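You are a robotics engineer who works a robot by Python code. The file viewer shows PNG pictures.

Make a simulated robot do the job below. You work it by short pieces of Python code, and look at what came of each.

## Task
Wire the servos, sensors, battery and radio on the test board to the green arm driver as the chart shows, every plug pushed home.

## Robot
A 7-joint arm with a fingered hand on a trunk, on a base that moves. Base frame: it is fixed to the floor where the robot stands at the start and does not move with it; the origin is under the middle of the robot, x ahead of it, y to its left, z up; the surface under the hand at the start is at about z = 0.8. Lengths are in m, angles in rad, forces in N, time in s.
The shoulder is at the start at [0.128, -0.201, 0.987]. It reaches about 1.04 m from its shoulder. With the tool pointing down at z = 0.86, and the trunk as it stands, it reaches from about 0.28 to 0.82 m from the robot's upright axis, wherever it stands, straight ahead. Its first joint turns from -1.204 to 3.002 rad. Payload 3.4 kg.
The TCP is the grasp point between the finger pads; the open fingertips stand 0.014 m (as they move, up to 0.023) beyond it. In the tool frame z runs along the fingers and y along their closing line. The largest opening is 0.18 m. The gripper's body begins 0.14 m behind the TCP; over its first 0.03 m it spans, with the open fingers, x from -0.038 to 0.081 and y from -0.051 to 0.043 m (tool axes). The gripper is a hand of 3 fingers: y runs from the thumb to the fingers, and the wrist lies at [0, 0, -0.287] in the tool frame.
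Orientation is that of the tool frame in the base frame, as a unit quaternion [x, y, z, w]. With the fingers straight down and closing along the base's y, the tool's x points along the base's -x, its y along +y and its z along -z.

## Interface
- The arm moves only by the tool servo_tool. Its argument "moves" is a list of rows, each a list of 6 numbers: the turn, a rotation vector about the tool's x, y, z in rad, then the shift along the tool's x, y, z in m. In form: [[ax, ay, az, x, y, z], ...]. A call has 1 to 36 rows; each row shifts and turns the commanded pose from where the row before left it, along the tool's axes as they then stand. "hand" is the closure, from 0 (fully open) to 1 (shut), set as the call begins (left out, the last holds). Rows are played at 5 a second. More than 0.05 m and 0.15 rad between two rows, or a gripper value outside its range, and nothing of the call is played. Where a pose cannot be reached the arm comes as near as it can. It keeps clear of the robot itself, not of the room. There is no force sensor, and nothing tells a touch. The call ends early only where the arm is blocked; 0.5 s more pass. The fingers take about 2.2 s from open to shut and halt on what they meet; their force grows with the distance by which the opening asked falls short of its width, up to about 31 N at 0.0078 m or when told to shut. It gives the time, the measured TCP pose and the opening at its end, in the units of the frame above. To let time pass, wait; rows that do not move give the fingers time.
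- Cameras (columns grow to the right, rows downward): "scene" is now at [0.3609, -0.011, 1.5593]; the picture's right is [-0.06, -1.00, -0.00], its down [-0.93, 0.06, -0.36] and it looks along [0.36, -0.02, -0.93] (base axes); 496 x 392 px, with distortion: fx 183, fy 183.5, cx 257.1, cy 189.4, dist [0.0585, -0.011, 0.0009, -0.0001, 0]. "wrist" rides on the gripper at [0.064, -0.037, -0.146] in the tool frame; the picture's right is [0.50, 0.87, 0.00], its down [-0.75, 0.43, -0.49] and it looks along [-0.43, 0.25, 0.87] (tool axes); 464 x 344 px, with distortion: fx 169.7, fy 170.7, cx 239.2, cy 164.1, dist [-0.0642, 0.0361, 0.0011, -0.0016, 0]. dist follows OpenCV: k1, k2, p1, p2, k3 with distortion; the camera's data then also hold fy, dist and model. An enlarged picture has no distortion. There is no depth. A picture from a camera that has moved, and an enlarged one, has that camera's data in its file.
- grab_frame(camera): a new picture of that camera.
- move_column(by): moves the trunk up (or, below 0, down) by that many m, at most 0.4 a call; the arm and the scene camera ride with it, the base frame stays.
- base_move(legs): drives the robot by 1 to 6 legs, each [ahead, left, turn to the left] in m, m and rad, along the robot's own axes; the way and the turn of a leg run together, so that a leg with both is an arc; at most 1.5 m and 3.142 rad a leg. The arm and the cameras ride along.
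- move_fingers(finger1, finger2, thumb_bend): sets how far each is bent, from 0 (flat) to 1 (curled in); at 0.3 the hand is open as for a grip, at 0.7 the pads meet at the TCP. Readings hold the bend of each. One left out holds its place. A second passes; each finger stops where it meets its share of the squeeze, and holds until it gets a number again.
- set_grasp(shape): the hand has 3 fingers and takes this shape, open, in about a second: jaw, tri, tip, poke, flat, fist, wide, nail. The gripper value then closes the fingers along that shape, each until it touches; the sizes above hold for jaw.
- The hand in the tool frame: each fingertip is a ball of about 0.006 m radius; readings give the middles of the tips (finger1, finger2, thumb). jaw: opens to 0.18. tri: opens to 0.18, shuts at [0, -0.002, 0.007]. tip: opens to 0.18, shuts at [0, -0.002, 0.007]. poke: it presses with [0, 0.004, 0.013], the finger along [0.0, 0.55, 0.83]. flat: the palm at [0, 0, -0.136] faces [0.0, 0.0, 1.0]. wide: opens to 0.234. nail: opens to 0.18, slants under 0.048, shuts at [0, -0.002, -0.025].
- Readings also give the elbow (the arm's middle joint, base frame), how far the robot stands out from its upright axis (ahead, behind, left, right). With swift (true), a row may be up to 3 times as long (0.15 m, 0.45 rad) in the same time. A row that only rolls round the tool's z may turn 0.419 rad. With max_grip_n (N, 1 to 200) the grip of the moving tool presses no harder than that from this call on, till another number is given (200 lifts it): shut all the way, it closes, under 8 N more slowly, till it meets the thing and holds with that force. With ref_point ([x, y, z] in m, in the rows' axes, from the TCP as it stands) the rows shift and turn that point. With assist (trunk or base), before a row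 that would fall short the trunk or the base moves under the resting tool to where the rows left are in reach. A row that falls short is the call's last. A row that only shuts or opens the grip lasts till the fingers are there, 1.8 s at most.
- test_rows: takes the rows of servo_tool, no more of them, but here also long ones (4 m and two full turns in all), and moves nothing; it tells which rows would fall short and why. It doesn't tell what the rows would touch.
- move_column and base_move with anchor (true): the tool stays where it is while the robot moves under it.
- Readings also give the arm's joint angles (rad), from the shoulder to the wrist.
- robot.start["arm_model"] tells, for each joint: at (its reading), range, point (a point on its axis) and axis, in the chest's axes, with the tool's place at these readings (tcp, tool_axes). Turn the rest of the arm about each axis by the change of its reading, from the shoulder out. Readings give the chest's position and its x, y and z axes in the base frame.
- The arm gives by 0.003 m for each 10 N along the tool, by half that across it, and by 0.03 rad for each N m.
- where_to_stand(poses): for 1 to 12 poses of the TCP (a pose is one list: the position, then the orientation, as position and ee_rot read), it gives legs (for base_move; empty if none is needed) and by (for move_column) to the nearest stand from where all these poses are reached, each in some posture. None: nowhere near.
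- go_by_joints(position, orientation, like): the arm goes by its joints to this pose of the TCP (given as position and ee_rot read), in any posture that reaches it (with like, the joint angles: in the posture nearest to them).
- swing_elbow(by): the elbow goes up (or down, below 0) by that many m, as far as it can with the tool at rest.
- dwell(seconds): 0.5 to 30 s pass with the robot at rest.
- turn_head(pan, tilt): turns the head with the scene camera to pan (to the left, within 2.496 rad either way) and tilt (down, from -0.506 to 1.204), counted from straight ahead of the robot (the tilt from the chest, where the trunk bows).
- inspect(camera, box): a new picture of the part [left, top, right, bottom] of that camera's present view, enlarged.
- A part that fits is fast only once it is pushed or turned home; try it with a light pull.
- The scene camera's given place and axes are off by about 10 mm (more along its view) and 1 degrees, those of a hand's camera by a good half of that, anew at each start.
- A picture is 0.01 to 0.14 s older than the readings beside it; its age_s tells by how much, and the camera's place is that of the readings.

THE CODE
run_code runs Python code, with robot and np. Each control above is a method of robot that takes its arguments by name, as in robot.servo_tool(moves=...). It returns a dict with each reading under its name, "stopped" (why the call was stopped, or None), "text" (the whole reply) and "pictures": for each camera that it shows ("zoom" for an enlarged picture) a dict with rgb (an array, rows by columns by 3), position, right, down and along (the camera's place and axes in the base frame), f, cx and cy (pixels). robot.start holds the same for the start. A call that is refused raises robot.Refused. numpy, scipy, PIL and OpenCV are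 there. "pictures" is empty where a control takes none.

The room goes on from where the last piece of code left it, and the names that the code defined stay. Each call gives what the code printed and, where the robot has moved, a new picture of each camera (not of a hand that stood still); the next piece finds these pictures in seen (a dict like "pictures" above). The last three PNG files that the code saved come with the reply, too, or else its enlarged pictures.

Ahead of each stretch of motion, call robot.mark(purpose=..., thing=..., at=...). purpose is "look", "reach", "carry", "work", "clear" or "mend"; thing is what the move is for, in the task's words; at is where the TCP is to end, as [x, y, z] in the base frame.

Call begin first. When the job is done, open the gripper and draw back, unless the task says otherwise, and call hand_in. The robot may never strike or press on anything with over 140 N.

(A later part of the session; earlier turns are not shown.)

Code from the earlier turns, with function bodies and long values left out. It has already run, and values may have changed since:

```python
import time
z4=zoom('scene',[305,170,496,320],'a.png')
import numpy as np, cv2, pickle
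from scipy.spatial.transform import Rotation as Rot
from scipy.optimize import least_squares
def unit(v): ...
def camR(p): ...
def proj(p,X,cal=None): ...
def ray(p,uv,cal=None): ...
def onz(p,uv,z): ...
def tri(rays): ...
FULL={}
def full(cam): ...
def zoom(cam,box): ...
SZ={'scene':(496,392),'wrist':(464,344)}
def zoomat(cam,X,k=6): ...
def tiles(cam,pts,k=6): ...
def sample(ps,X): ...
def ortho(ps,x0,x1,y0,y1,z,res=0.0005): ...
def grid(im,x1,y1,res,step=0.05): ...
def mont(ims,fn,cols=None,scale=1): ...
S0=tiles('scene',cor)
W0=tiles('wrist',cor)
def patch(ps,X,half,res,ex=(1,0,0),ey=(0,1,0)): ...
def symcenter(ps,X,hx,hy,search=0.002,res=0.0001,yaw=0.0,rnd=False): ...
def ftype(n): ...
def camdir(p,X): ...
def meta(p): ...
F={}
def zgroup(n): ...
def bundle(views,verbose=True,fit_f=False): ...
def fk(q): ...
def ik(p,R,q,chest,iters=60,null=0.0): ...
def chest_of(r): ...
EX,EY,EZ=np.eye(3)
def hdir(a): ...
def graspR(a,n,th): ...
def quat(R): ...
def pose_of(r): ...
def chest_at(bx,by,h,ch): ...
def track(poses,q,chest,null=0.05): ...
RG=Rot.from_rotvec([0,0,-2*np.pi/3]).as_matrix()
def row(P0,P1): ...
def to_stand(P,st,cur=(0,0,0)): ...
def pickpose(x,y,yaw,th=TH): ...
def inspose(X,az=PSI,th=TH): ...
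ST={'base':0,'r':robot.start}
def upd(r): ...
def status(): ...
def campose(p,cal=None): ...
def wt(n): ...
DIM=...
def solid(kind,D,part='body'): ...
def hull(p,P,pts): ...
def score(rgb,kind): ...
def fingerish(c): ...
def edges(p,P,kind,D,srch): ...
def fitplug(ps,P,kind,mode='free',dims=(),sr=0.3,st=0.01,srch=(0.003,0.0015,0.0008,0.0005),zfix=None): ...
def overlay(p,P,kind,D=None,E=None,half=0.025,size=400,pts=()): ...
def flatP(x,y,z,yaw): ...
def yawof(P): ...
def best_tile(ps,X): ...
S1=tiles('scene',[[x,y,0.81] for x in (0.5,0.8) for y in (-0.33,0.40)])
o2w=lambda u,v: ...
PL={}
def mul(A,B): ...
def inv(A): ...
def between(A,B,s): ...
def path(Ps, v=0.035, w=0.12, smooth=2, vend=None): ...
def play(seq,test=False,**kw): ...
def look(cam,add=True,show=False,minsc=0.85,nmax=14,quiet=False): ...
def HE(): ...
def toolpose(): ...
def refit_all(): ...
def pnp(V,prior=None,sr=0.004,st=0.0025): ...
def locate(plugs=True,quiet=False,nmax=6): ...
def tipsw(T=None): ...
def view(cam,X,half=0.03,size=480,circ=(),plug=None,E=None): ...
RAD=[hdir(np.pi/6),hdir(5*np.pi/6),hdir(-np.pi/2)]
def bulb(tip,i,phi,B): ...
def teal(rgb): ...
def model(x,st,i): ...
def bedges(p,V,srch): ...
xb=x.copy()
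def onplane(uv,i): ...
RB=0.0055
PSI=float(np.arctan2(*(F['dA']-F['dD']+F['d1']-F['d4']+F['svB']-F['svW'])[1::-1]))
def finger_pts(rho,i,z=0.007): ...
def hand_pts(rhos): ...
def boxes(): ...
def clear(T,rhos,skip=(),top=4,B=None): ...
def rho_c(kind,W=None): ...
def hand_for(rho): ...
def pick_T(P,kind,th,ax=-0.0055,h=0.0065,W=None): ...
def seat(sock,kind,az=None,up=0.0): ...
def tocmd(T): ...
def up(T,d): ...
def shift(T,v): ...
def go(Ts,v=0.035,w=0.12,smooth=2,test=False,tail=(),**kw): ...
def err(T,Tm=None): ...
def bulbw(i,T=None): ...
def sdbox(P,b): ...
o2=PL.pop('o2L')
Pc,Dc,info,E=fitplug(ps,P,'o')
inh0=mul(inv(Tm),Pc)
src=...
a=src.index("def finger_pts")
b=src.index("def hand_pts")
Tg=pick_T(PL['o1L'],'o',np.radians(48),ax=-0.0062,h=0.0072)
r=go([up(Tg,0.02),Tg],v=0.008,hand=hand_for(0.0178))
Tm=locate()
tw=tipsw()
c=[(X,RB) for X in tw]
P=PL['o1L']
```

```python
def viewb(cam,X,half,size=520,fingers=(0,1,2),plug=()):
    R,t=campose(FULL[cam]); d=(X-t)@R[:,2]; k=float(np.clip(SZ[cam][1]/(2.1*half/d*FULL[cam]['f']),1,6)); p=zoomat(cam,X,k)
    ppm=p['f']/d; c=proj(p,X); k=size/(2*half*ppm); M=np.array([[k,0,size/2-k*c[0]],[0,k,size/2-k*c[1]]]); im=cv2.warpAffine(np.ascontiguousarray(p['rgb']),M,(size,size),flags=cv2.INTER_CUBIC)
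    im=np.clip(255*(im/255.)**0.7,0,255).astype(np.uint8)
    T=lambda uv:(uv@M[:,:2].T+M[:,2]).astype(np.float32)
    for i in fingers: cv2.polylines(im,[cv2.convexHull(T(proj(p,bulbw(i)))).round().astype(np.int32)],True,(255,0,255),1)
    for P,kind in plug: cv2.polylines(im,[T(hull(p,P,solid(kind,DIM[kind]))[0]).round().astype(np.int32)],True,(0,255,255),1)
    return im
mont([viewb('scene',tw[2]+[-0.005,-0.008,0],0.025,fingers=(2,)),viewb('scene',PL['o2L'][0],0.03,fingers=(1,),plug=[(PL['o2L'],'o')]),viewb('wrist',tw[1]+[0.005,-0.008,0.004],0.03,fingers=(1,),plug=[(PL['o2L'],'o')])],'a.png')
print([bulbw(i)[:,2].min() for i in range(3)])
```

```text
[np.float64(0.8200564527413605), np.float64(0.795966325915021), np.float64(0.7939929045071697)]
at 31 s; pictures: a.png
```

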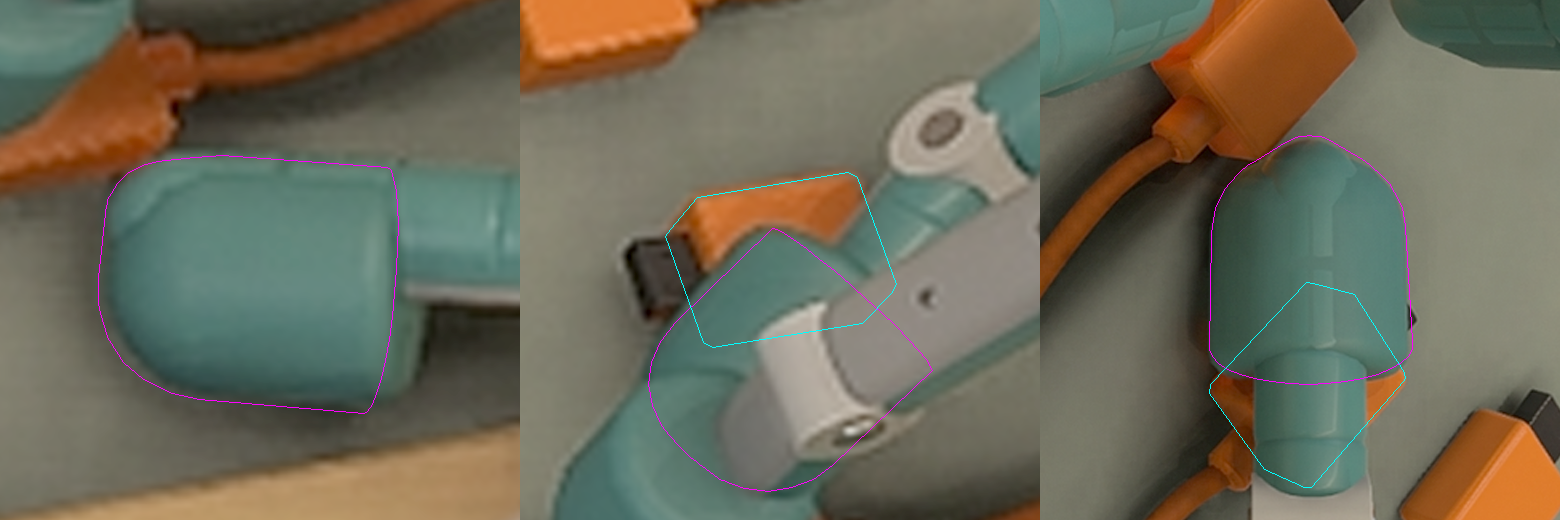

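```python
r=play([shift(ST['cmd'],[-0.002,0,0])])
Tm=locate(); err(Tg); look('scene',add=False,quiet=True); tw=tipsw(); print(tw,r['fingertips'])
c=[(X,RB) for X in tw]; P=PL['o1L']
mont([view('scene',P[0]+[0.01,0,0],0.045,500,c,[(P,'o'),(PL['o2L'],'o')]),view('wrist',P[0],0.035,500,c,[(P,'o')])],'a.png')
```

```text
rows 1 t 31.4 read-cmd mm [-1.5  2.2  4.3] mrad [ 4. -2.  1.] gap 0.024 bend [0.65, 0.65, 0.64] elbow z 1.1287
locate 2 ['o1L', 'b1R', 'o3L', 'o4L', 'b4R', 'r1R'] rms 0.9 sd [0.12 0.12 0.23] vis-read mm [ 0.4  2.2 -1.1] mrad [-4.  0.  3.]
tool-aim mm [-1.92  1.17  2.33] mrad [-1.  0.  2.]
[[0.5925 0.0245 0.8262]
 [0.6117 0.0061 0.8077]
 [0.5792 0.0002 0.8082]] [[0.0161, 0.0095, 0.0083], [-0.0163, 0.0101, 0.0082], [-0.0006, -0.0189, 0.0067]]
at 31 s; pictures: scene, wrist, a.png
```

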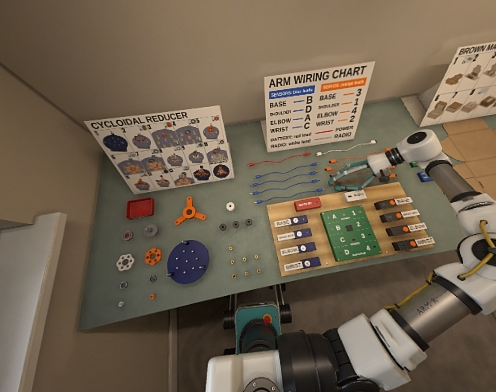

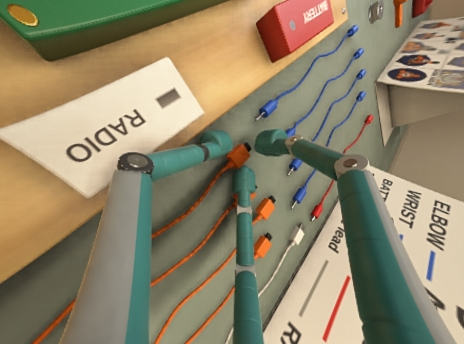

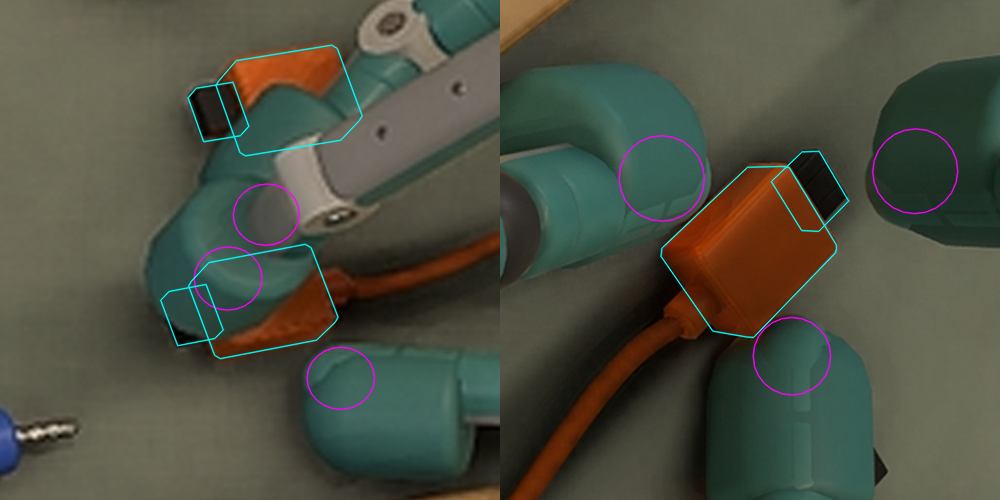

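```python
def mf(**kw):
    r=upd(robot.move_fingers(**kw)); t=np.array(r['fingertips']); print('t',r['clock'],'bend',r['bend'],'rho',[round(float(t[i]@RAD[i])*1e3,1) for i in range(3)],'lat',[round(float(t[i]@np.cross(EZ,RAD[i]))*1e3,1) for i in range(3)],'z',t[:,2]*1e3); return r
held=PL.pop('o1L')
r=mf(finger2=0.69,thumb_bend=0.69)
Tm=locate(); look('scene',add=False,quiet=True); tw=tipsw(); print(tw)
c=[(X,RB) for X in tw]; P=held
ps=[zoomat('wrist',P[0],5),zoomat('scene',P[0],6)]; Pc,Dc,info,E=fitplug(ps,P,'o'); print(Pc,info); print((tw-Pc[0])@Pc[1]*1e3)
mont([view('scene',P[0],0.04,500,c,[(Pc,'o')]),view('wrist',P[0],0.03,500,c,[(Pc,'o')])],'a.png')
```

```text
t 32.7 bend [0.65, 0.63, 0.74] rho [18.7, 20.5, 2.3] lat [0.2, -7.1, -0.1] z [ 8.3 12.2  5. ]
locate 2 ['b1R', 'o3L', 'o4L', 'b4R', 'r1R'] rms 0.93 sd [0.12 0.11 0.24] vis-read mm [-0.2  2.1  0.2] mrad [-3.  0.  0.]
[[0.5919 0.0246 0.8249]
 [0.6146 0.0131 0.8067]
 [0.5919 0.0074 0.8141]]
(array([0.5993, 0.0061, 0.8101]), array([[ 0.2839, -0.887 , -0.3643],
       [ 0.9586,  0.2714,  0.0863],
       [ 0.0224, -0.3737,  0.9273]])) {'n': [10, 7], 'rms': 1.08, 'sd': array([298.02,  50.44,  42.68,   0.29,   0.42,   0.71])}
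[[ 15.9743   6.1037  18.1102]
 [ 10.9826 -10.3974  -8.0375]
 [ -0.6996   5.4678   6.5282]]
at 33 s; pictures: scene, wrist, a.png
```

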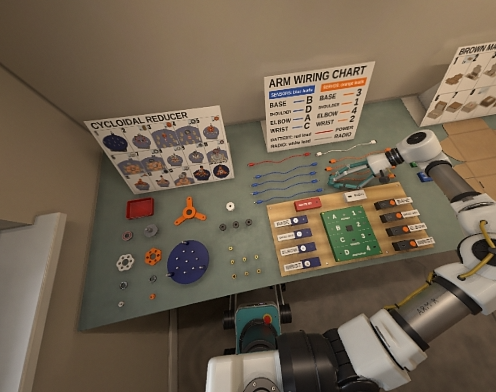

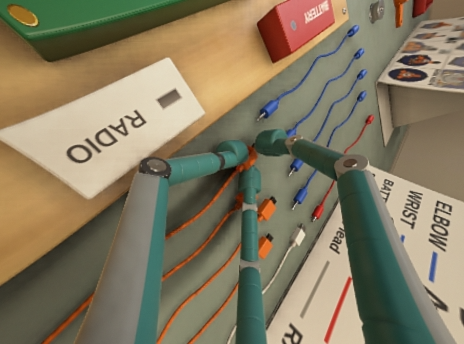

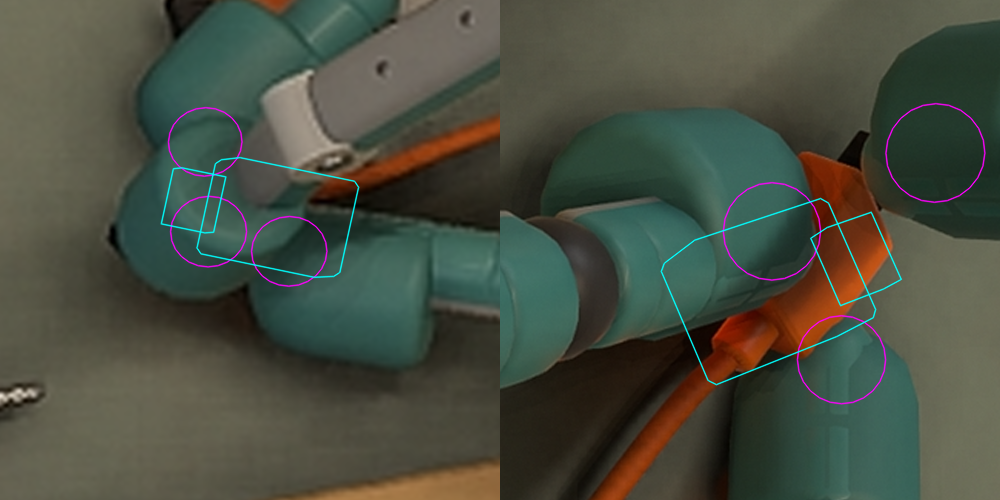

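```python
X=tw[1:].mean(0)+[0,0.004,0]
mont([viewb('scene',X,0.035,700,fingers=()),viewb('wrist',X,0.025,700,fingers=())],'a.png')
```

```text
at 33 s; pictures: a.png
```

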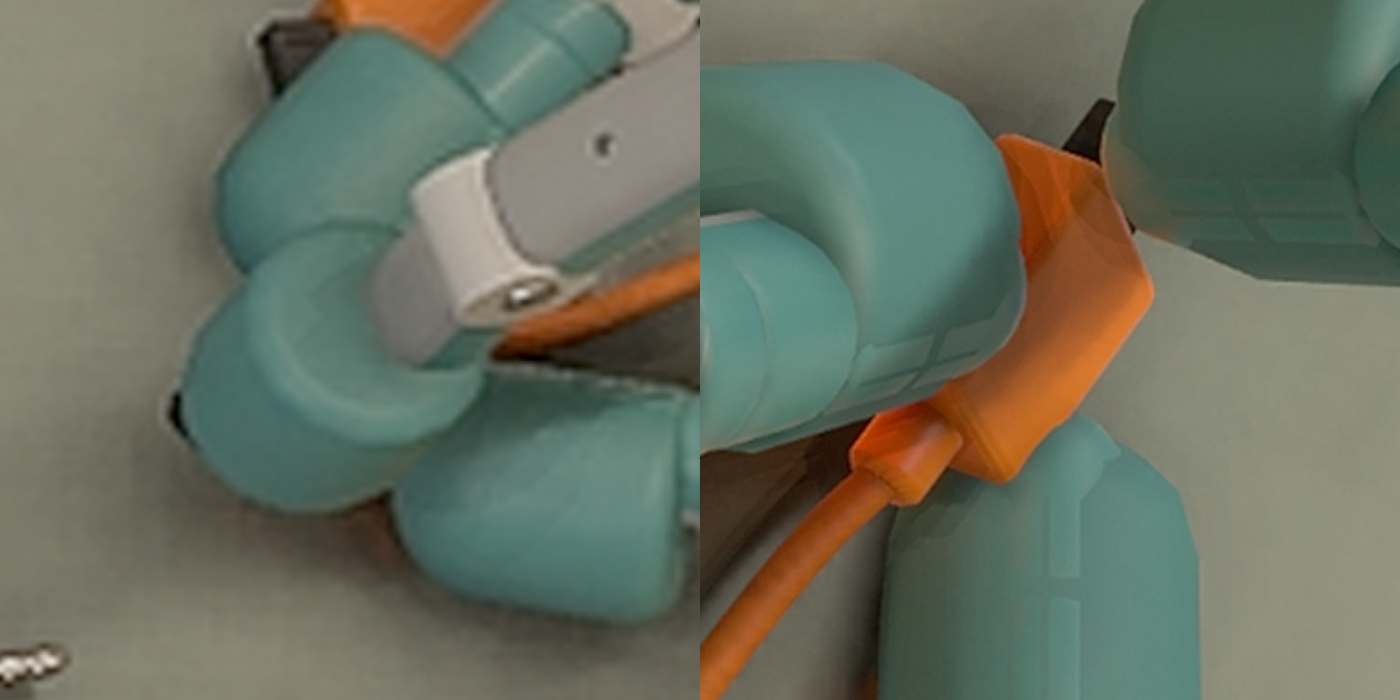

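```python
lib13=r'''
from scipy.optimize import minimize
REL=dict(l=0.0062,r=0.0027)
def parts(kind,D=None):
    D=D or DIM[kind]; L=D['L']/2; rnd=kind in'br'
    return [('cyl' if rnd else 'box',-L,L,D['W']/2,D.get('T',D['W'])/2,D.get('ch',0.0008)),('cyl' if rnd else 'box',L-0.001,L+D['tl'],D['tw']/2,D.get('tt',D['tw'])/2,0.0002),('cyl',-L-REL['l'],-L+0.001,REL['r'],REL['r'],0.0002)]
def sdf(X,pt):
    k,x0,x1,w,t,c=pt; qx=np.abs(X[...,0]-(x0+x1)/2)-(x1-x0)/2+c
    q=np.stack([qx,np.hypot(X[...,1],X[...,2])-w+c],-1) if k=='cyl' else np.stack([qx,np.abs(X[...,1])-w+c,np.abs(X[...,2])-t+c],-1)
    return np.linalg.norm(np.maximum(q,0),axis=-1)+np.minimum(q.max(-1),0)-c
def model_edges(kind,cam,D=None,step=0.0007):
    # points and tangents in the plug's frame, seen from cam (plug frame); flag 1 for an outline, 0 for a crease
    out=[];PT_=parts(kind,D)
    for ip,(k,x0,x1,w,t,c) in enumerate(PT_):
        cen=np.array([(x0+x1)/2,0,0]); h=np.array([(x1-x0)/2,w,t])
        def add(X,tg,n1,n2):
            v=unit(cam-X); a,b=n1@v,n2@v
            if a<=0.03 and b<=0.03: return
            if a>0.03 and b>0.03:
                if min(a,b)>0.25: out.append((X+c*(n1+n2)*0.7071,tg,0,ip,np.zeros(3)))
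            else:
                nr=unit(np.cross(tg,v)); nr*=np.sign(nr@(n1+n2)); out.append((X+c*nr,tg,1,ip,nr))
        if k=='box':
            for i in range(3):
                j,m=(i+1)%3,(i+2)%3; n=max(1,int((2*h[i]-2*c-0.0008)/step))
                for sj in(-1,1):
                    for sm in(-1,1):
                        for s in ((np.arange(n)+.5)/n*2-1)*(h[i]-c-0.0004):
                            E=np.eye(3); add(cen+E[i]*s+E[j]*sj*(h[j]-c)+E[m]*sm*(h[m]-c),E[i],E[j]*sj,E[m]*sm)
        else:
            v=cam-cen; sd=unit(np.cross(EX,v)); n=max(1,int((2*h[0]-2*c-0.0008)/step))
            for sg in(-1,1):
                for s in ((np.arange(n)+.5)/n*2-1)*(h[0]-c-0.0004): out.append((cen+EX*s+sg*w*sd,EX,1,ip,sg*sd))
                for a in np.arange(0,2*np.pi,step/w):
                    rr=np.array([0,np.cos(a),np.sin(a)]); add(cen+sg*EX*(h[0]-c)+rr*(w-c),np.cross(EX,rr),sg*EX,rr)
    X=np.array([o[0] for o in out]); V=cam-X; V/=np.linalg.norm(V,axis=1)[:,None]; ip=np.array([o[3] for o in out]); ok=np.ones(len(X),bool)
    S=X[:,None]+V[:,None]*np.arange(0,0.04,0.0005)[None,:,None]
    for i,pt in enumerate(PT_): ok&=(ip==i)|(sdf(S,pt).min(1)>0.0005)
    ok&=~((X[:,0]<PT_[2][1]+0.001)&(np.hypot(X[:,1],X[:,2])<0.002))
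    return [o for o,k in zip(out,ok) if k]
def prep(p):
    if 'blur' not in p:
        p['blur']=cv2.GaussianBlur(p['rgb'].astype(np.float32),(0,0),0.8); f=cv2.GaussianBlur(p['rgb'].astype(np.float32),(0,0),1.2); r,g,b=f[...,0],f[...,1],f[...,2]
        p['fing']=((g>1.22*r+3)&(b>0.72*g)&(b<1.12*g)&(g>22)).astype(np.uint8)
        if 'tipsw' in p:
            m=np.zeros_like(p['fing'])
            for V in p['tipsw']: cv2.fillConvexPoly(m,cv2.convexHull(proj(p,V).astype(np.float32)).round().astype(np.int32),1)
            p['fing']&=cv2.dilate(m,np.ones((15,15),np.uint8)); p['fmodel']=m
    return p
def rapid_edges(p,P,kind,srch,D=None,useparts=(0,1,2)):
    prep(p); R,t=campose(p); ppm=p['f']/((P[0]-t)@R[:,2]); H,W=p['fing'].shape; M=[m for m in model_edges(kind,P[1].T@(t-P[0]),D) if m[3] in useparts]
    if not M: return []
    X=np.array([m[0] for m in M]);Tg=np.array([m[1] for m in M]); uv=proj(p,X@P[1].T+P[0]); tv=proj(p,(X+Tg*1e-4)@P[1].T+P[0])-uv; tl=np.linalg.norm(tv,axis=1); tv/=tl[:,None]+1e-12; nr=np.c_[tv[:,1],-tv[:,0]]
    k=max(2.,srch*ppm); ts=np.arange(-k-1,k+1.01,0.25); acc=0
    for o in(-1.2,0,1.2):
        q=(uv[:,None]+ts[None,:,None]*nr[:,None]+o*tv[:,None]).astype(np.float32); acc=acc+cv2.remap(p['blur'],q[...,0],q[...,1],cv2.INTER_CUBIC,borderMode=cv2.BORDER_REPLICATE)/3
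    g=np.linalg.norm(acc[:,8:]-acc[:,:-8],axis=2); tt=ts[4:-4]; out=[]
    fd=cv2.dilate(p['fing'],np.ones((5,5),np.uint8)); ed=int(max(3,0.0006*ppm))
    for i,m in enumerate(M):
        if tl[i]<0.3e-4*ppm or not(k+2<uv[i,0]<W-k-3 and k+2<uv[i,1]<H-k-3): continue
        gi=g[i]*(1-0.35*(tt/k)**2); j=gi.argmax()
        if j==0 or j==len(tt)-1 or g[i,j]<(9 if m[2] else 6) or g[i,j]<g[i,j-1] and g[i,j]<g[i,j+1]: continue
        e=uv[i]+nr[i]*tt[j]; a=np.clip((e+nr[i]*ed).round().astype(int),0,[W-1,H-1]); b=np.clip((e-nr[i]*ed).round().astype(int),0,[W-1,H-1]); c=np.clip(uv[i].round().astype(int),0,[W-1,H-1])
        fa,fb=p['fing'][a[1],a[0]],p['fing'][b[1],b[0]]
        if fa or fb or fd[c[1],c[0]]: continue
        out.append((m[0],m[2],m[3],e,nr[i],ppm))
    return out
def rapid(ps,P,kind,sr=0.3,st=0.005,srch=(0.0012,0.0008,0.0005,0.0004),D=None,flat=False,zfix=None,prior=None,extra=None):
    P0=prior or P; x=np.r_[Rot.from_matrix(P[1]@P0[1].T).as_rotvec(),P[0]-P0[0]]; mk=lambda x:(P0[0]+x[3:6],Rot.from_rotvec(x[:3]).as_matrix()@P0[1])
    w=np.r_[np.ones(3)/sr,np.ones(3)/st]
    if flat: w[:2]=1/0.004
    if zfix: w[5]=1/zfix
    for s in srch:
        E=[rapid_edges(p,mk(x),kind,s,D) for p in ps]; A=[[np.array(c) for c in zip(*e)] for e in E]
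        def f(x):
            Pc=mk(x); o=[((proj(p,a[0]@Pc[1].T+Pc[0])-a[3])*a[4]).sum(1)/np.hypot(0.4,0.0001*a[5])/np.where(a[1],1,2.)/np.where(a[2]==2,1.5,1) for p,a in zip(ps,A) if a]
            return np.concatenate(o+([extra(Pc)] if extra else [])+[x*w])
        sol=least_squares(f,x,loss='cauchy',f_scale=1.5 if s<0.0007 else 3,x_scale=np.r_[[.01]*3,[1e-4]*3]); x=sol.x
    r=f(x)[:sum(map(len,E))]
    info=dict(n=[len(e) for e in E],inl=int((abs(r)<1.5).sum()),rms=round(float(np.median(abs(r))),2) if len(r) else None,sd=(np.sqrt(np.diag(np.linalg.pinv(sol.jac.T@sol.jac)))*1e3).round(2))
    return mk(x),info,E
def ov(p,P,kind,E=None,half=0.025,size=500,D=None,gamma=0.75):
    R,t=campose(p); ppm=p['f']/((P[0]-t)@R[:,2]); c=proj(p,P[0]); k=size/(2*half*ppm)
    M=np.array([[k,0,size/2-k*c[0]],[0,k,size/2-k*c[1]]]); im=cv2.warpAffine(np.ascontiguousarray(p['rgb']),M,(size,size),flags=cv2.INTER_CUBIC); im=np.clip(255*(im/255.)**gamma,0,255).astype(np.uint8)
    T=lambda uv:np.round((np.atleast_2d(uv)@M[:,:2].T+M[:,2])*16).astype(np.int32)
    for q in T(proj(p,np.array([m[0] for m in model_edges(kind,P[1].T@(t-P[0]),D)])@P[1].T+P[0])): cv2.circle(im,tuple(q),14,(0,255,255),-1,cv2.LINE_AA,4)
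    for e in (E or []): cv2.circle(im,tuple(T(e[3])[0]),14,(255,255,0),-1,cv2.LINE_AA,4)
    return im
def bulbw(i,T=None):
    T=T or ST['tool']; return bulb(np.array(ST['r']['fingertips'][i]),i,0.53,XB)@T[1].T+T[0]
def shots(X,cams=('wrist','scene')):
    out=[]
    for cam in cams:
        z=zoomat(cam,X,6 if cam=='scene' else min(6,np.linalg.norm(X-campose(FULL[cam])[1])/0.03)); tp=np.array(ST['r']['fingertips']); T=ST['tool']; V=[]
        for i in range(3):
            q,r=finger_pts(tp[i]@RAD[i],i); sh=np.concatenate([q[[8,28]]+0.008*d for d in np.r_[np.eye(3),-np.eye(3)]]); V+=[bulbw(i),sh@T[1].T+T[0]]
        z['tipsw']=V; out.append(z)
    return out
def region_fit(ps,P,kind,starts,flat=False):
    data=[]
    for p in ps:
        prep(p); R,t=campose(p); ppm=p['f']/((P[0]-t)@R[:,2]); k=2000/ppm; c=proj(p,P[0]); M=np.array([[k,0,60-k*c[0]],[0,k,60-k*c[1]]])
        Wp=lambda a:cv2.warpAffine(cv2.GaussianBlur(a.astype(np.float32),(0,0),max(0.3,0.4/k)),M,(120,120),borderValue=0)
        s=Wp(score(p['rgb'],kind)); fg=Wp(cv2.dilate(p['fing']|p.get('fmodel',p['fing']),np.ones((3,3),np.uint8))); dark=Wp((p['blur'].max(2)<45)&(p['fing']==0)) if kind=='o' else 0*s
        data.append((p,M,s,np.clip(Wp(np.ones_like(p['fing']))-s-fg,0,1),dark))
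    V={k:solid(kind,DIM[kind],k) for k in('body','tip','rel')}
    def cost(x,P0):
        Pc=(P0[0]+x[3:]*.001*[1,1,0 if flat else 1],Rot.from_rotvec(x[:3]*.1*([0,0,1] if flat else [1,1,1])).as_matrix()@P0[1]); e=0
        for p,M,s,bg,dark in data:
            m={}
            for k in V:
                im=np.zeros((120,120),np.uint8); uv=proj(p,V[k]@Pc[1].T+Pc[0])@M[:,:2].T+M[:,2]; cv2.fillConvexPoly(im,(cv2.convexHull(uv.astype(np.float32))*16).round().astype(np.int32),255,cv2.LINE_AA,4); m[k]=im/255.
            b=np.maximum(m['body'],m['rel']); tp=np.clip(m['tip']-b,0,1); e+=(b*(bg-s)).sum()+(tp*((bg-2*dark)*(kind=='o')+s)).sum()
        return e+0.2*(x[3:]**2).sum(),Pc
    res=[]
    for P0 in starts:
        s=minimize(lambda x:cost(x,P0)[0],np.zeros(6),method='Nelder-Mead',options=dict(initial_simplex=np.r_[np.zeros((1,6)),np.eye(6)*2.5],maxfev=350,xatol=.05,fatol=.5)); res.append(cost(s.x,P0))
    return sorted(res,key=lambda a:a[0])
def roll(P,a): return P[0],P[1]@Rot.from_rotvec([a,0,0]).as_matrix()
'''
XB=xb[6:12]
exec(lib13); open('lib.py','a').write(lib13)
ps=shots(X); P0=(X+[0,0.003,0],held[1]); t0=time.time()
res=region_fit(ps,P0,'o',[roll(P0,a) for a in np.arange(0,np.pi,0.4)]); print([round(a[0]) for a in res],time.time()-t0)
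ims=[]
for c,Pr in res[:3]:
    Pc,info,E=rapid(ps,Pr,'o'); print(Pc,info,(tw-Pc[0])@Pc[1]*1e3); ims.append(ov(ps[0],Pc,'o',E[0]))
mont(ims,'a.png')
```

```text
[-926, -894, -881, -877, -819, -815, -720, -718] 3.9100425243377686
(array([0.598 , 0.0106, 0.8124]), array([[-0.2417, -0.8723,  0.4251],
       [ 0.97  , -0.206 ,  0.129 ],
       [-0.0249,  0.4435,  0.8959]])) {'n': [95, 24], 'inl': 99, 'rms': 0.64, 'sd': array([7.1 , 6.27, 5.7 , 0.08, 0.12, 0.16])} [[ 14.7764   7.9749  10.4079]
 [ -1.441  -17.5606   2.2934]
 [ -1.6057   6.6412  -1.526 ]]
(array([0.5949, 0.0054, 0.8191]), array([[-0.5435,  0.1641,  0.8232],
       [ 0.5411, -0.6812,  0.493 ],
       [ 0.6417,  0.7134,  0.2815]])) {'n': [67, 17], 'inl': 68, 'rms': 0.81, 'sd': array([12.08,  7.54,  7.85,  0.1 ,  0.13,  0.2 ])} [[ 15.7713  -9.4508   8.6337]
 [-14.4963 -10.8499  16.5597]
 [ -0.5182  -5.514   -2.8434]]
(array([0.5999, 0.0137, 0.8083]), array([[-0.253 , -0.8834,  0.3945],
       [ 0.9674, -0.2278,  0.1104],
       [-0.0076,  0.4095,  0.9123]])) {'n': [106, 8], 'inl': 99, 'rms': 0.73, 'sd': array([8.73, 7.38, 6.63, 0.11, 0.16, 0.23])} [[ 12.4552  11.399   13.2495]
 [ -4.3029 -13.5204   4.3556]
 [ -4.0712  10.8081   1.4554]]
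at 33 s; pictures: a.png
```

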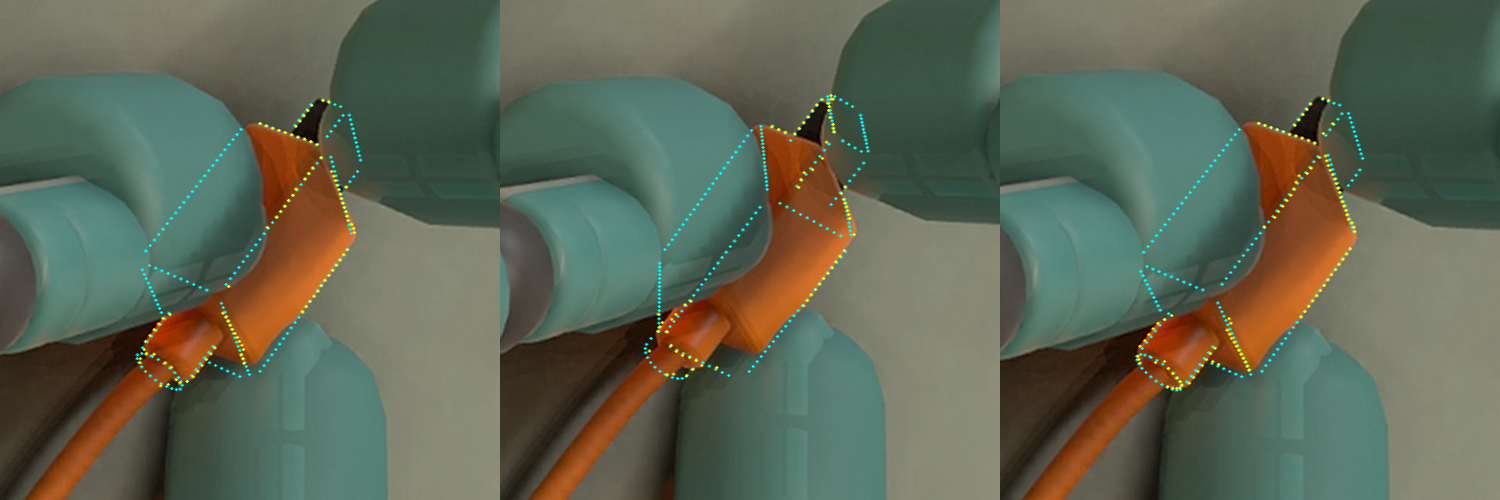

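```python
inh=mul(inv(Tm),Pc)
robot.mark(purpose='carry',thing='orange lead, plug into the BASE servo',at=[float(v) for v in F['svB']+[0,0,0.012]])
def fstate():
    r=ST['r']; t=np.array(r['fingertips']); print('t',r['clock'],'bend',r['bend'],'rho',[round(float(t[i]@RAD[i])*1e3,1) for i in range(3)],'lat',[round(float(t[i]@np.cross(EZ,RAD[i]))*1e3,1) for i in range(3)],'z',t[:,2]*1e3)
def describe(inh):
    tp=np.array(ST['r']['fingertips']); a=inh[1][:,0]; print('theta',round(np.degrees(np.arccos(a[2])),1),'z in plug',(inh[1].T@EZ).round(2),'tips in plug mm',((tp-inh[0])@inh[1]*1e3).round(1).tolist())
def inhand(inh,kind,cams=('wrist','scene'),region=True,show='a.png',sr=0.15,st=0.003):
    P=mul(ST['tool'],inh); ps=shots(P[0],cams)
    if region: P=region_fit(ps,P,kind,[P])[0][1]
    Pc,info,E=rapid(ps,P,kind,sr=sr,st=st); new=mul(inv(ST['tool']),Pc); d=mul(inv(inh),new)
    print('inhand',info,'moved mm',(d[0]*1e3).round(1),'deg',np.degrees(Rot.from_matrix(d[1]).as_rotvec()).round(1)); describe(new)
    if show: mont([ov(p,Pc,kind,e) for p,e in zip(ps,E)],show)
    return new
r=go([up(Tm,0.022)],v=0.008); fstate()
Tm=locate(); look('scene',add=False,quiet=True); inh=inhand(inh,'o')
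```

```text
rows 5 t 34.6 read-cmd mm [-0.1  1.8  0.8] mrad [3. 1. 2.] gap 0.0045 bend [0.65, 0.63, 0.74] elbow z 1.136
t 34.6 bend [0.65, 0.63, 0.74] rho [18.7, 20.0, 1.0] lat [0.2, -6.0, 0.5] z [ 8.3 12.3  4.7]
locate 2 ['o2L', 'b1R', 'b3R', 'b4R', 'r1R'] rms 2.78 sd [0.18 0.25 0.55] vis-read mm [-1.1  1.9 -1. ] mrad [ 7. -1. -1.]
inhand {'n': [108, 16], 'inl': 104, 'rms': 0.48, 'sd': array([8.03, 5.81, 5.7 , 0.09, 0.12, 0.17])} moved mm [-0.2  0.2  1.9] deg [ 5.2 -0.4 -1.7]
theta 47.4 z in plug [ 0.68 -0.42 -0.61] tips in plug mm [[12.4, 12.5, 10.2], [-4.0, -12.9, 2.7], [-3.6, 10.1, -0.1]]
at 35 s; pictures: scene, wrist, a.png
```

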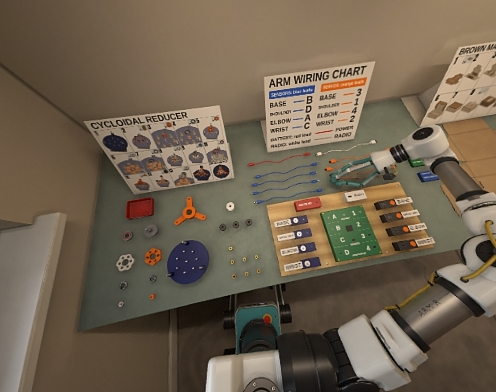

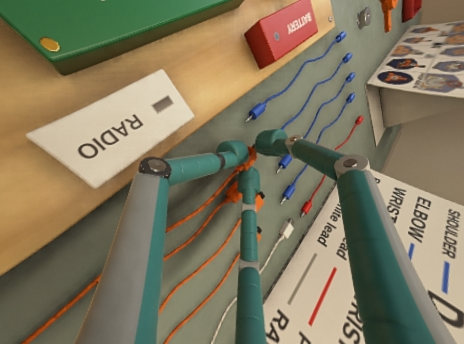

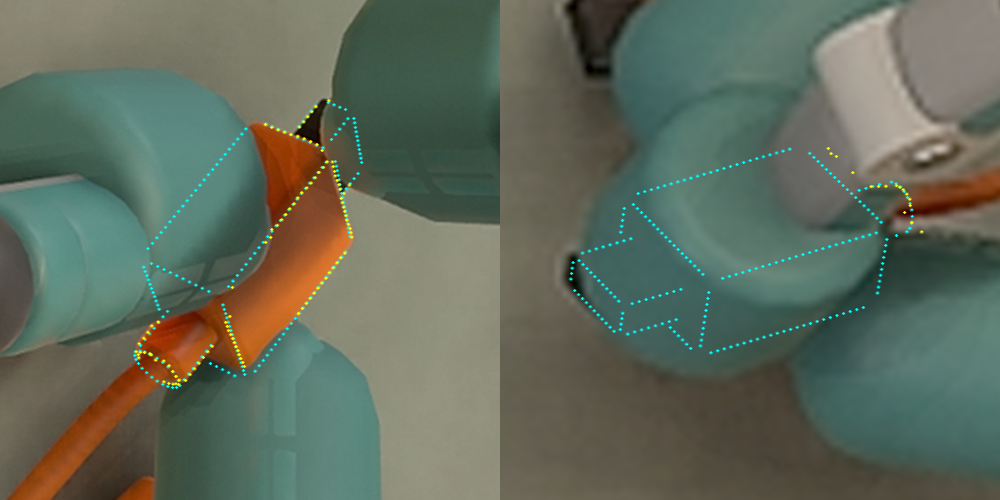

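```python
r=play([ST['cmd']],hand=hand_for(0.0128)); fstate()
Tm=locate(); look('scene',add=False,quiet=True); tw=tipsw()
mont([viewb('scene',tw.mean(0)-[0,0,0.01],0.045,600,fingers=()),viewb('wrist',tw.mean(0),0.035,600,fingers=())],'a.png')
```

```text
rows 1 t 35.9 read-cmd mm [-0.   1.9  0.8] mrad [3. 1. 2.] gap 0.0123 bend [0.66, 0.62, 0.68] elbow z 1.136
t 35.9 bend [0.66, 0.62, 0.68] rho [15.2, 22.1, 5.6] lat [0.2, -4.0, -0.3] z [ 7.8 10.7  5.5]
locate 2 ['o2L', 'b1R', 'b3R', 'b4R', 'r1R'] rms 2.97 sd [0.18 0.25 0.54] vis-read mm [-1.1  1.8 -0.7] mrad [ 6. -1. -0.]
at 36 s; pictures: scene, wrist, a.png
```

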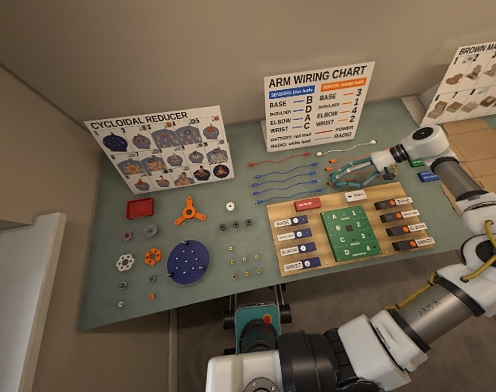

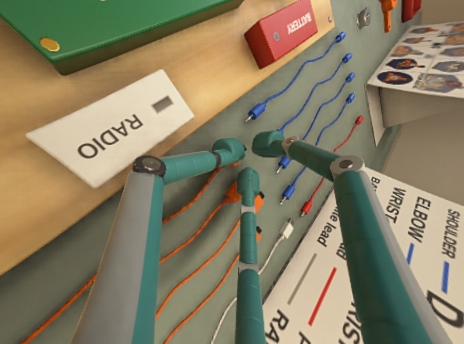

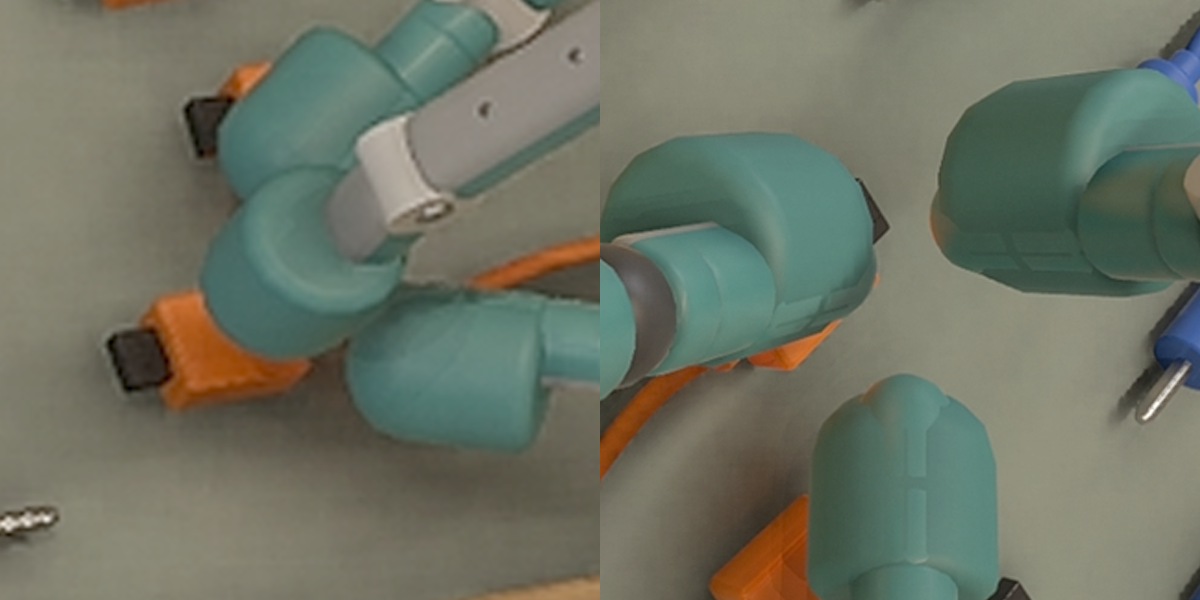

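```python
def refind(n,P,yaws=(0,),z=None,cams=('scene',),show=None):
    k=n[0]; z=z or (0.805 if k in'ow' else 0.806); P=flatP(P[0][0],P[0][1],z,yawof(P)); ps=shots(P[0],cams)
    P=region_fit(ps,P,k,[flatP(*P[0],yawof(P)+d) for d in yaws],flat=True)[0][1]
    Pc,info,E=rapid(ps,P,k,flat=True,zfix=0.0002); PL[n]=Pc; print(n,Pc[0],round(yawof(Pc),3),info)
    return [ov(p,Pc,k,e,size=400) for p,e in zip(ps,E)]
ims=refind('o1L',held,cams=('scene','wrist'))+refind('o2L',PL['o2L'],cams=('scene','wrist'))
mont(ims,'a.png')
for deg in (40,43,46):
    Tg=pick_T(PL['o1L'],'o',np.radians(deg),ax=-0.0062,h=0.008); print(deg,clear(Tg,[0.0175]*3,skip=('o1L',)))
```

```text
o1L [0.6006 0.0162 0.8045] 1.694 {'n': [115, 55], 'inl': 148, 'rms': 0.72, 'sd': array([5.69, 4.77, 4.76, 0.05, 0.06, 0.11])}
o2L [ 0.6373 -0.0041  0.8047] 1.601 {'n': [68, 114], 'inl': 155, 'rms': 0.56, 'sd': array([7.34, 8.48, 4.9 , 0.08, 0.05, 0.14])}
40 [(-2.5, 'o2L', 'f2.6'), (-0.1, 'radio', 'th.30'), (0.2, 'table', 'f2.0'), (11.2, 'board', 'th.15')]
43 [(-1.9, 'o2L', 'f2.5'), (0.2, 'table', 'f2.0'), (2.8, 'radio', 'th.30'), (12.5, 'board', 'th.14')]
46 [(-1.4, 'o2L', 'f2.5'), (0.3, 'table', 'f2.0'), (5.9, 'radio', 'th.29'), (13.7, 'board', 'th.13')]
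at 36 s; pictures: a.png
```

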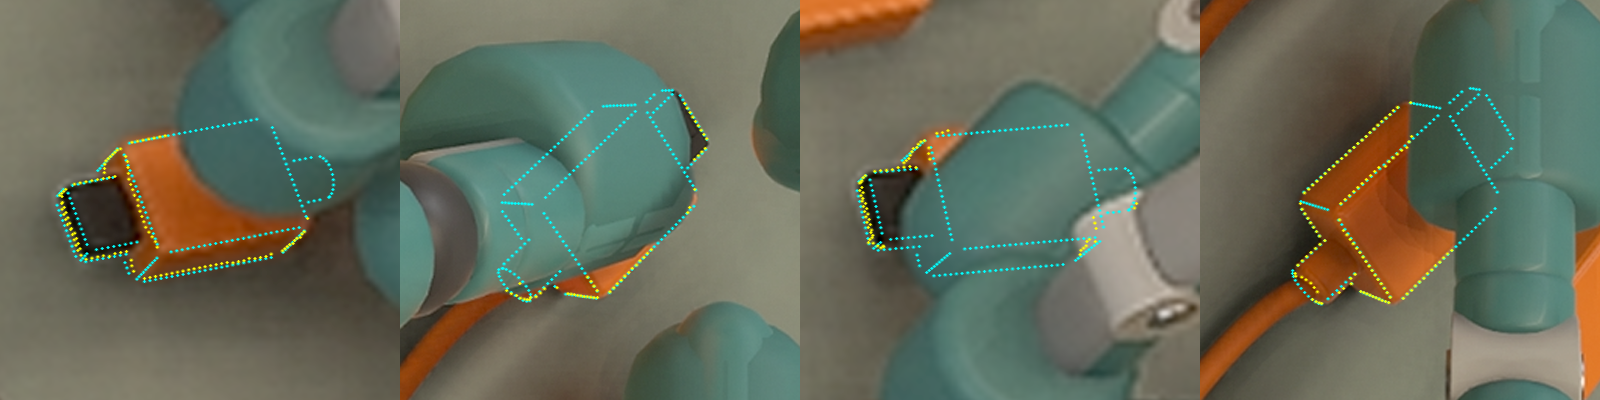

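```python
src=open('lib.py').read()
src=src.replace("np.interp(np.arange(31),[0,5,26,30],[0.0065,0.0082,0.0085,0.0105])","np.interp(np.arange(31),[0,5,8,12,26,30],[0.007,0.0102,0.0102,0.0085,0.0085,0.0105])"); a=src.index("def finger_pts");b=src.index("def hand_pts"); exec(src[a:b])
src=src.replace("""        p['Rt']=pnp(V)
    Tm=toolpose()""","""        while True:
            Rt=pnp(V); e=[np.linalg.norm(camdir(dict(Rt=Rt),x[0])-x[1])*np.linalg.norm(x[0]-Rt[1]) for x in V['extra']]
            if not e or max(e)<0.0004 or len(e)+len(V['obs'])<=3: break
            i=int(np.argmax(e)); V['extra'].pop(i); used.pop(i)
        p['Rt']=Rt
    Tm=toolpose()"""); a=src.index("def locate");b=src.index("def tipsw"); exec(src[a:b]); open('lib.py','w').write(src)
Tm=locate(); refind('o1L',PL['o1L']); refind('o2L',PL['o2L']); ims=refind('o1R',PL['o1R'])+refind('o2R',PL['o2R'])
for deg in (38,40,43):
    Tg=pick_T(PL['o1R'],'o',np.radians(deg),ax=-0.0062,h=0.008); print(deg,clear(Tg,[0.018]*3,skip=('o1R',)))
Tg=pick_T(PL['o1R'],'o',np.radians(40),ax=-0.0062,h=0.008)
mid=(np.array([0.58,-0.13,0.88]),graspR(EX,EZ,np.radians(70))@RG)
mid=(mid[0],Rot.from_rotvec([0,0,PSI+np.pi/2]).as_matrix()@graspR(EY,EZ,np.pi/2)@Rot.from_rotvec([-0.3,0,0]).as_matrix()@RG); print(mid[1][:,2])
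Ps=[up(Tm,0.03),mid,up(Tg,0.05),up(Tg,0.012)]
print(go(Ps,w=0.145,test=True),len(path([ST['cmd']]+Ps,w=0.145)))
mont(ims,'a.png')
```

```text
locate 2 ['o2L', 'b1R', 'b3R', 'b4R', 'r1R'] rms 0.85 sd [0.15 0.18 0.35] vis-read mm [-1.   1.7 -0.2] mrad [ 2. -0.  0.]
o1L [0.6009 0.016  0.805 ] 1.72 {'n': [142], 'inl': 130, 'rms': 0.64, 'sd': array([4.24, 8.74, 5.9 , 0.1 , 0.12, 0.2 ])}
o2L [ 0.638  -0.0044  0.805 ] 1.628 {'n': [50], 'inl': 45, 'rms': 0.07, 'sd': array([ 4.01,  3.99, 14.09,  0.18,  0.13,  0.2 ])}
o1R [ 0.6101 -0.2507  0.805 ] -0.942 {'n': [88], 'inl': 71, 'rms': 0.76, 'sd': array([ 4.51, 17.89,  7.27,  0.12,  0.21,  0.2 ])}
o2R [ 0.657  -0.2696  0.805 ] -0.926 {'n': [89], 'inl': 57, 'rms': 1.29, 'sd': array([ 3.88,  3.94, 13.78,  0.15,  0.22,  0.2 ])}
38 [(-8.4, 'board', 'f2.4'), (-0.1, 'table', 'f2.0'), (5.8, 'svlabB', 'f2.30'), (6.8, 'servoB', 'f2.34')]
40 [(-8.0, 'board', 'f2.4'), (-0.1, 'table', 'f2.0'), (6.4, 'svlabB', 'f2.30'), (9.5, 'servoB', 'f2.34')]
43 [(-7.4, 'board', 'f2.4'), (-0.0, 'table', 'f2.0'), (7.3, 'svlabB', 'f2.30'), (13.3, 'servoB', 'f2.33')]
[ 0.2936  0.0333 -0.9553]
every row is in reach 32
at 36 s; pictures: scene, wrist, a.png
```

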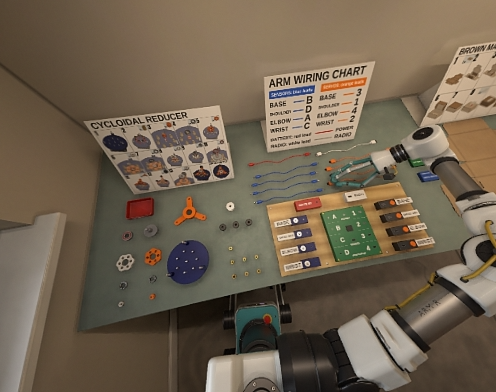

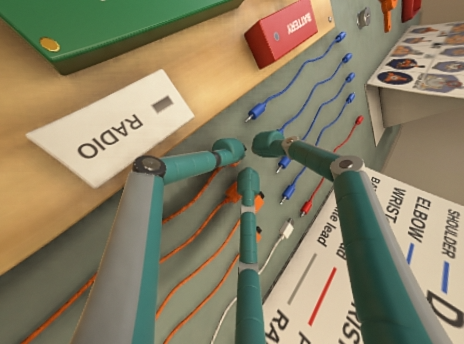

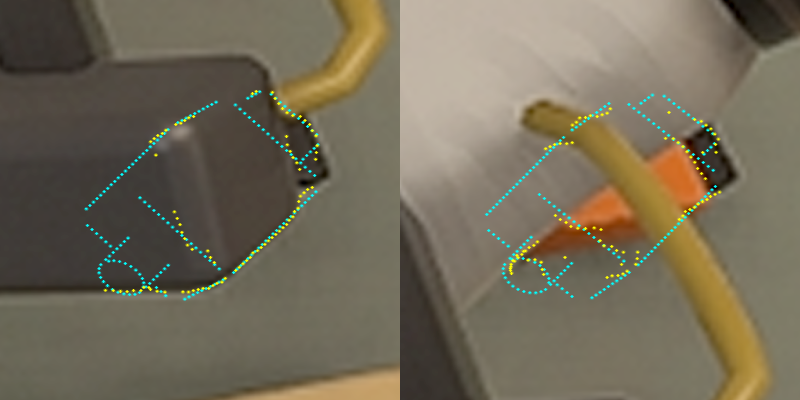

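```python
for n,P in(('o1R',flatP(0.6159,-0.256,0.805,-1.504)),('o2R',flatP(0.6605,-0.2695,0.805,-1.463))):
    PL[n]=fitplug([best_tile(S,P[0]) for S in (S0,S1,W0)],P,'o','flat')[0]; print(PL[n][0],yawof(PL[n]))
Tg=pick_T(PL['o1R'],'o',np.radians(40),ax=-0.0062,h=0.008); print(clear(Tg,[0.018]*3,skip=('o1R',)))
robot.mark(purpose='reach',thing='orange lead for the BASE servo, its right plug',at=[float(v) for v in Tg[0]])
Ps=[up(Tm,0.03),mid,up(Tg,0.05),up(Tg,0.02)]
r=go(Ps,w=0.145,hand=0.8); fstate()
Tm=locate(); err(Ps[-1]); look('scene',add=False,quiet=True); tw=tipsw(); c=[(X,RB) for X in tw]; P=PL['o1R']
mont([view('scene',P[0],0.05,500,c,[(P,'o'),(PL['o2R'],'o')]),view('wrist',P[0],0.04,500,c,[(P,'o')])],'a.png')
```

```text
[ 0.6159 -0.256   0.8045] -1.4978204347515383
[ 0.6607 -0.2694  0.8046] -1.457768842709743
[(-0.9, 'board', 'f2.8'), (-0.5, 'table', 'f2.0'), (17.3, 'o2R', 'th.1'), (44.4, 'servoB', 'f2.30')]
rows 29 t 42.2 read-cmd mm [-2.9  1.8  0.1] mrad [ 3. -1.  6.] gap 0.0367 bend [0.62, 0.62, 0.62] elbow z 1.1829
t 42.2 bend [0.62, 0.62, 0.62] rho [24.5, 24.0, 23.8] lat [0.1, 0.1, 0.2] z [7.7 6.5 7.2]
locate 0 ['o3R', 'o2R'] rms 0.06 sd [0.72 0.68 0.69] vis-read mm [ 1.3 -0.6 -0.2] mrad [-1. -0. -3.]
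tool-aim mm [-0.55 -2.45 -0.68] mrad [ 7. -2.  1.]
at 42 s; pictures: scene, wrist, a.png
```

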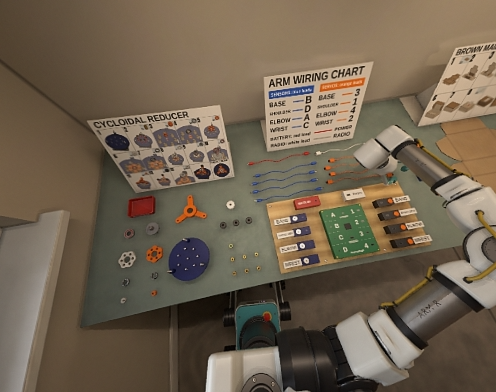

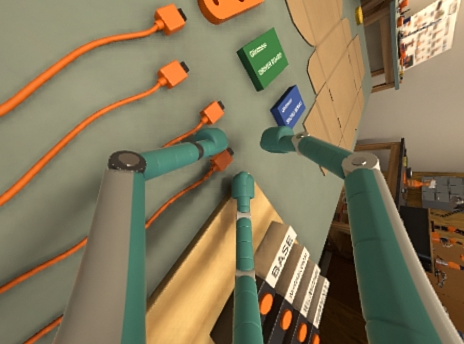

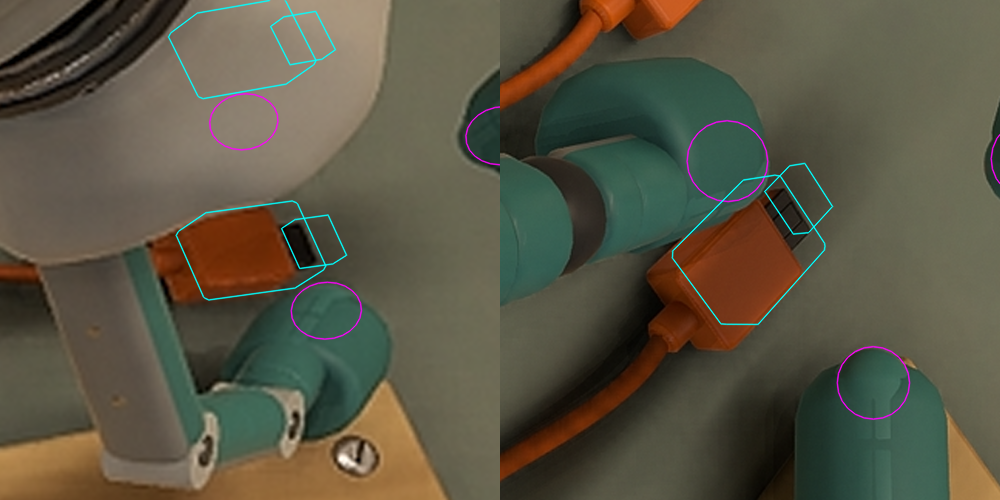

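```python
look('scene',add=False,quiet=True)
S2=tiles('scene',[[x,y,z] for x,z in ((0.77,0.8),(0.9,1.1)) for y in (-0.15,0.33)])
z4['cam']='scene'; z4['Rt']=S0[0]['Rt']
a=grid(ortho(S0+[z4],0.5,0.8,-0.47,-0.22,0.815),0.8,-0.22,.0005); b=grid(ortho(S1,0.5,0.8,-0.47,-0.22,0.815),0.8,-0.22,.0005)
mont([a,b],'a.png')
# chart plane from its corners in the two scene stands
p0=dict(robot.start['pictures']['scene'],cam='scene',Rt=S0[0]['Rt']); p1=FULL['scene']
cor0=[(154.7,94),(273.7,80),(275.3,154.7),(184.7,168.3)]; cor1=[(264,77),(374,62),(361,138),(270.5,151.5)]
C=np.array([tri([ray(p0,u),ray(p1,v)])[0] for u,v in zip(cor0,cor1)]); print(C,[tri([ray(p0,u),ray(p1,v)])[1][0] for u,v in zip(cor0,cor1)])
```

```text
[[ 0.9264  0.291   1.066 ]
 [ 0.9655 -0.1256  1.0674]
 [ 0.7702 -0.1289  0.8788]
 [ 0.7611  0.2658  0.8322]] [np.float64(9.596051217160254e-06), np.float64(0.0009503737191485637), np.float64(0.0028214796799592183), np.float64(0.0015998010198359602)]
at 42 s; pictures: a.png
```

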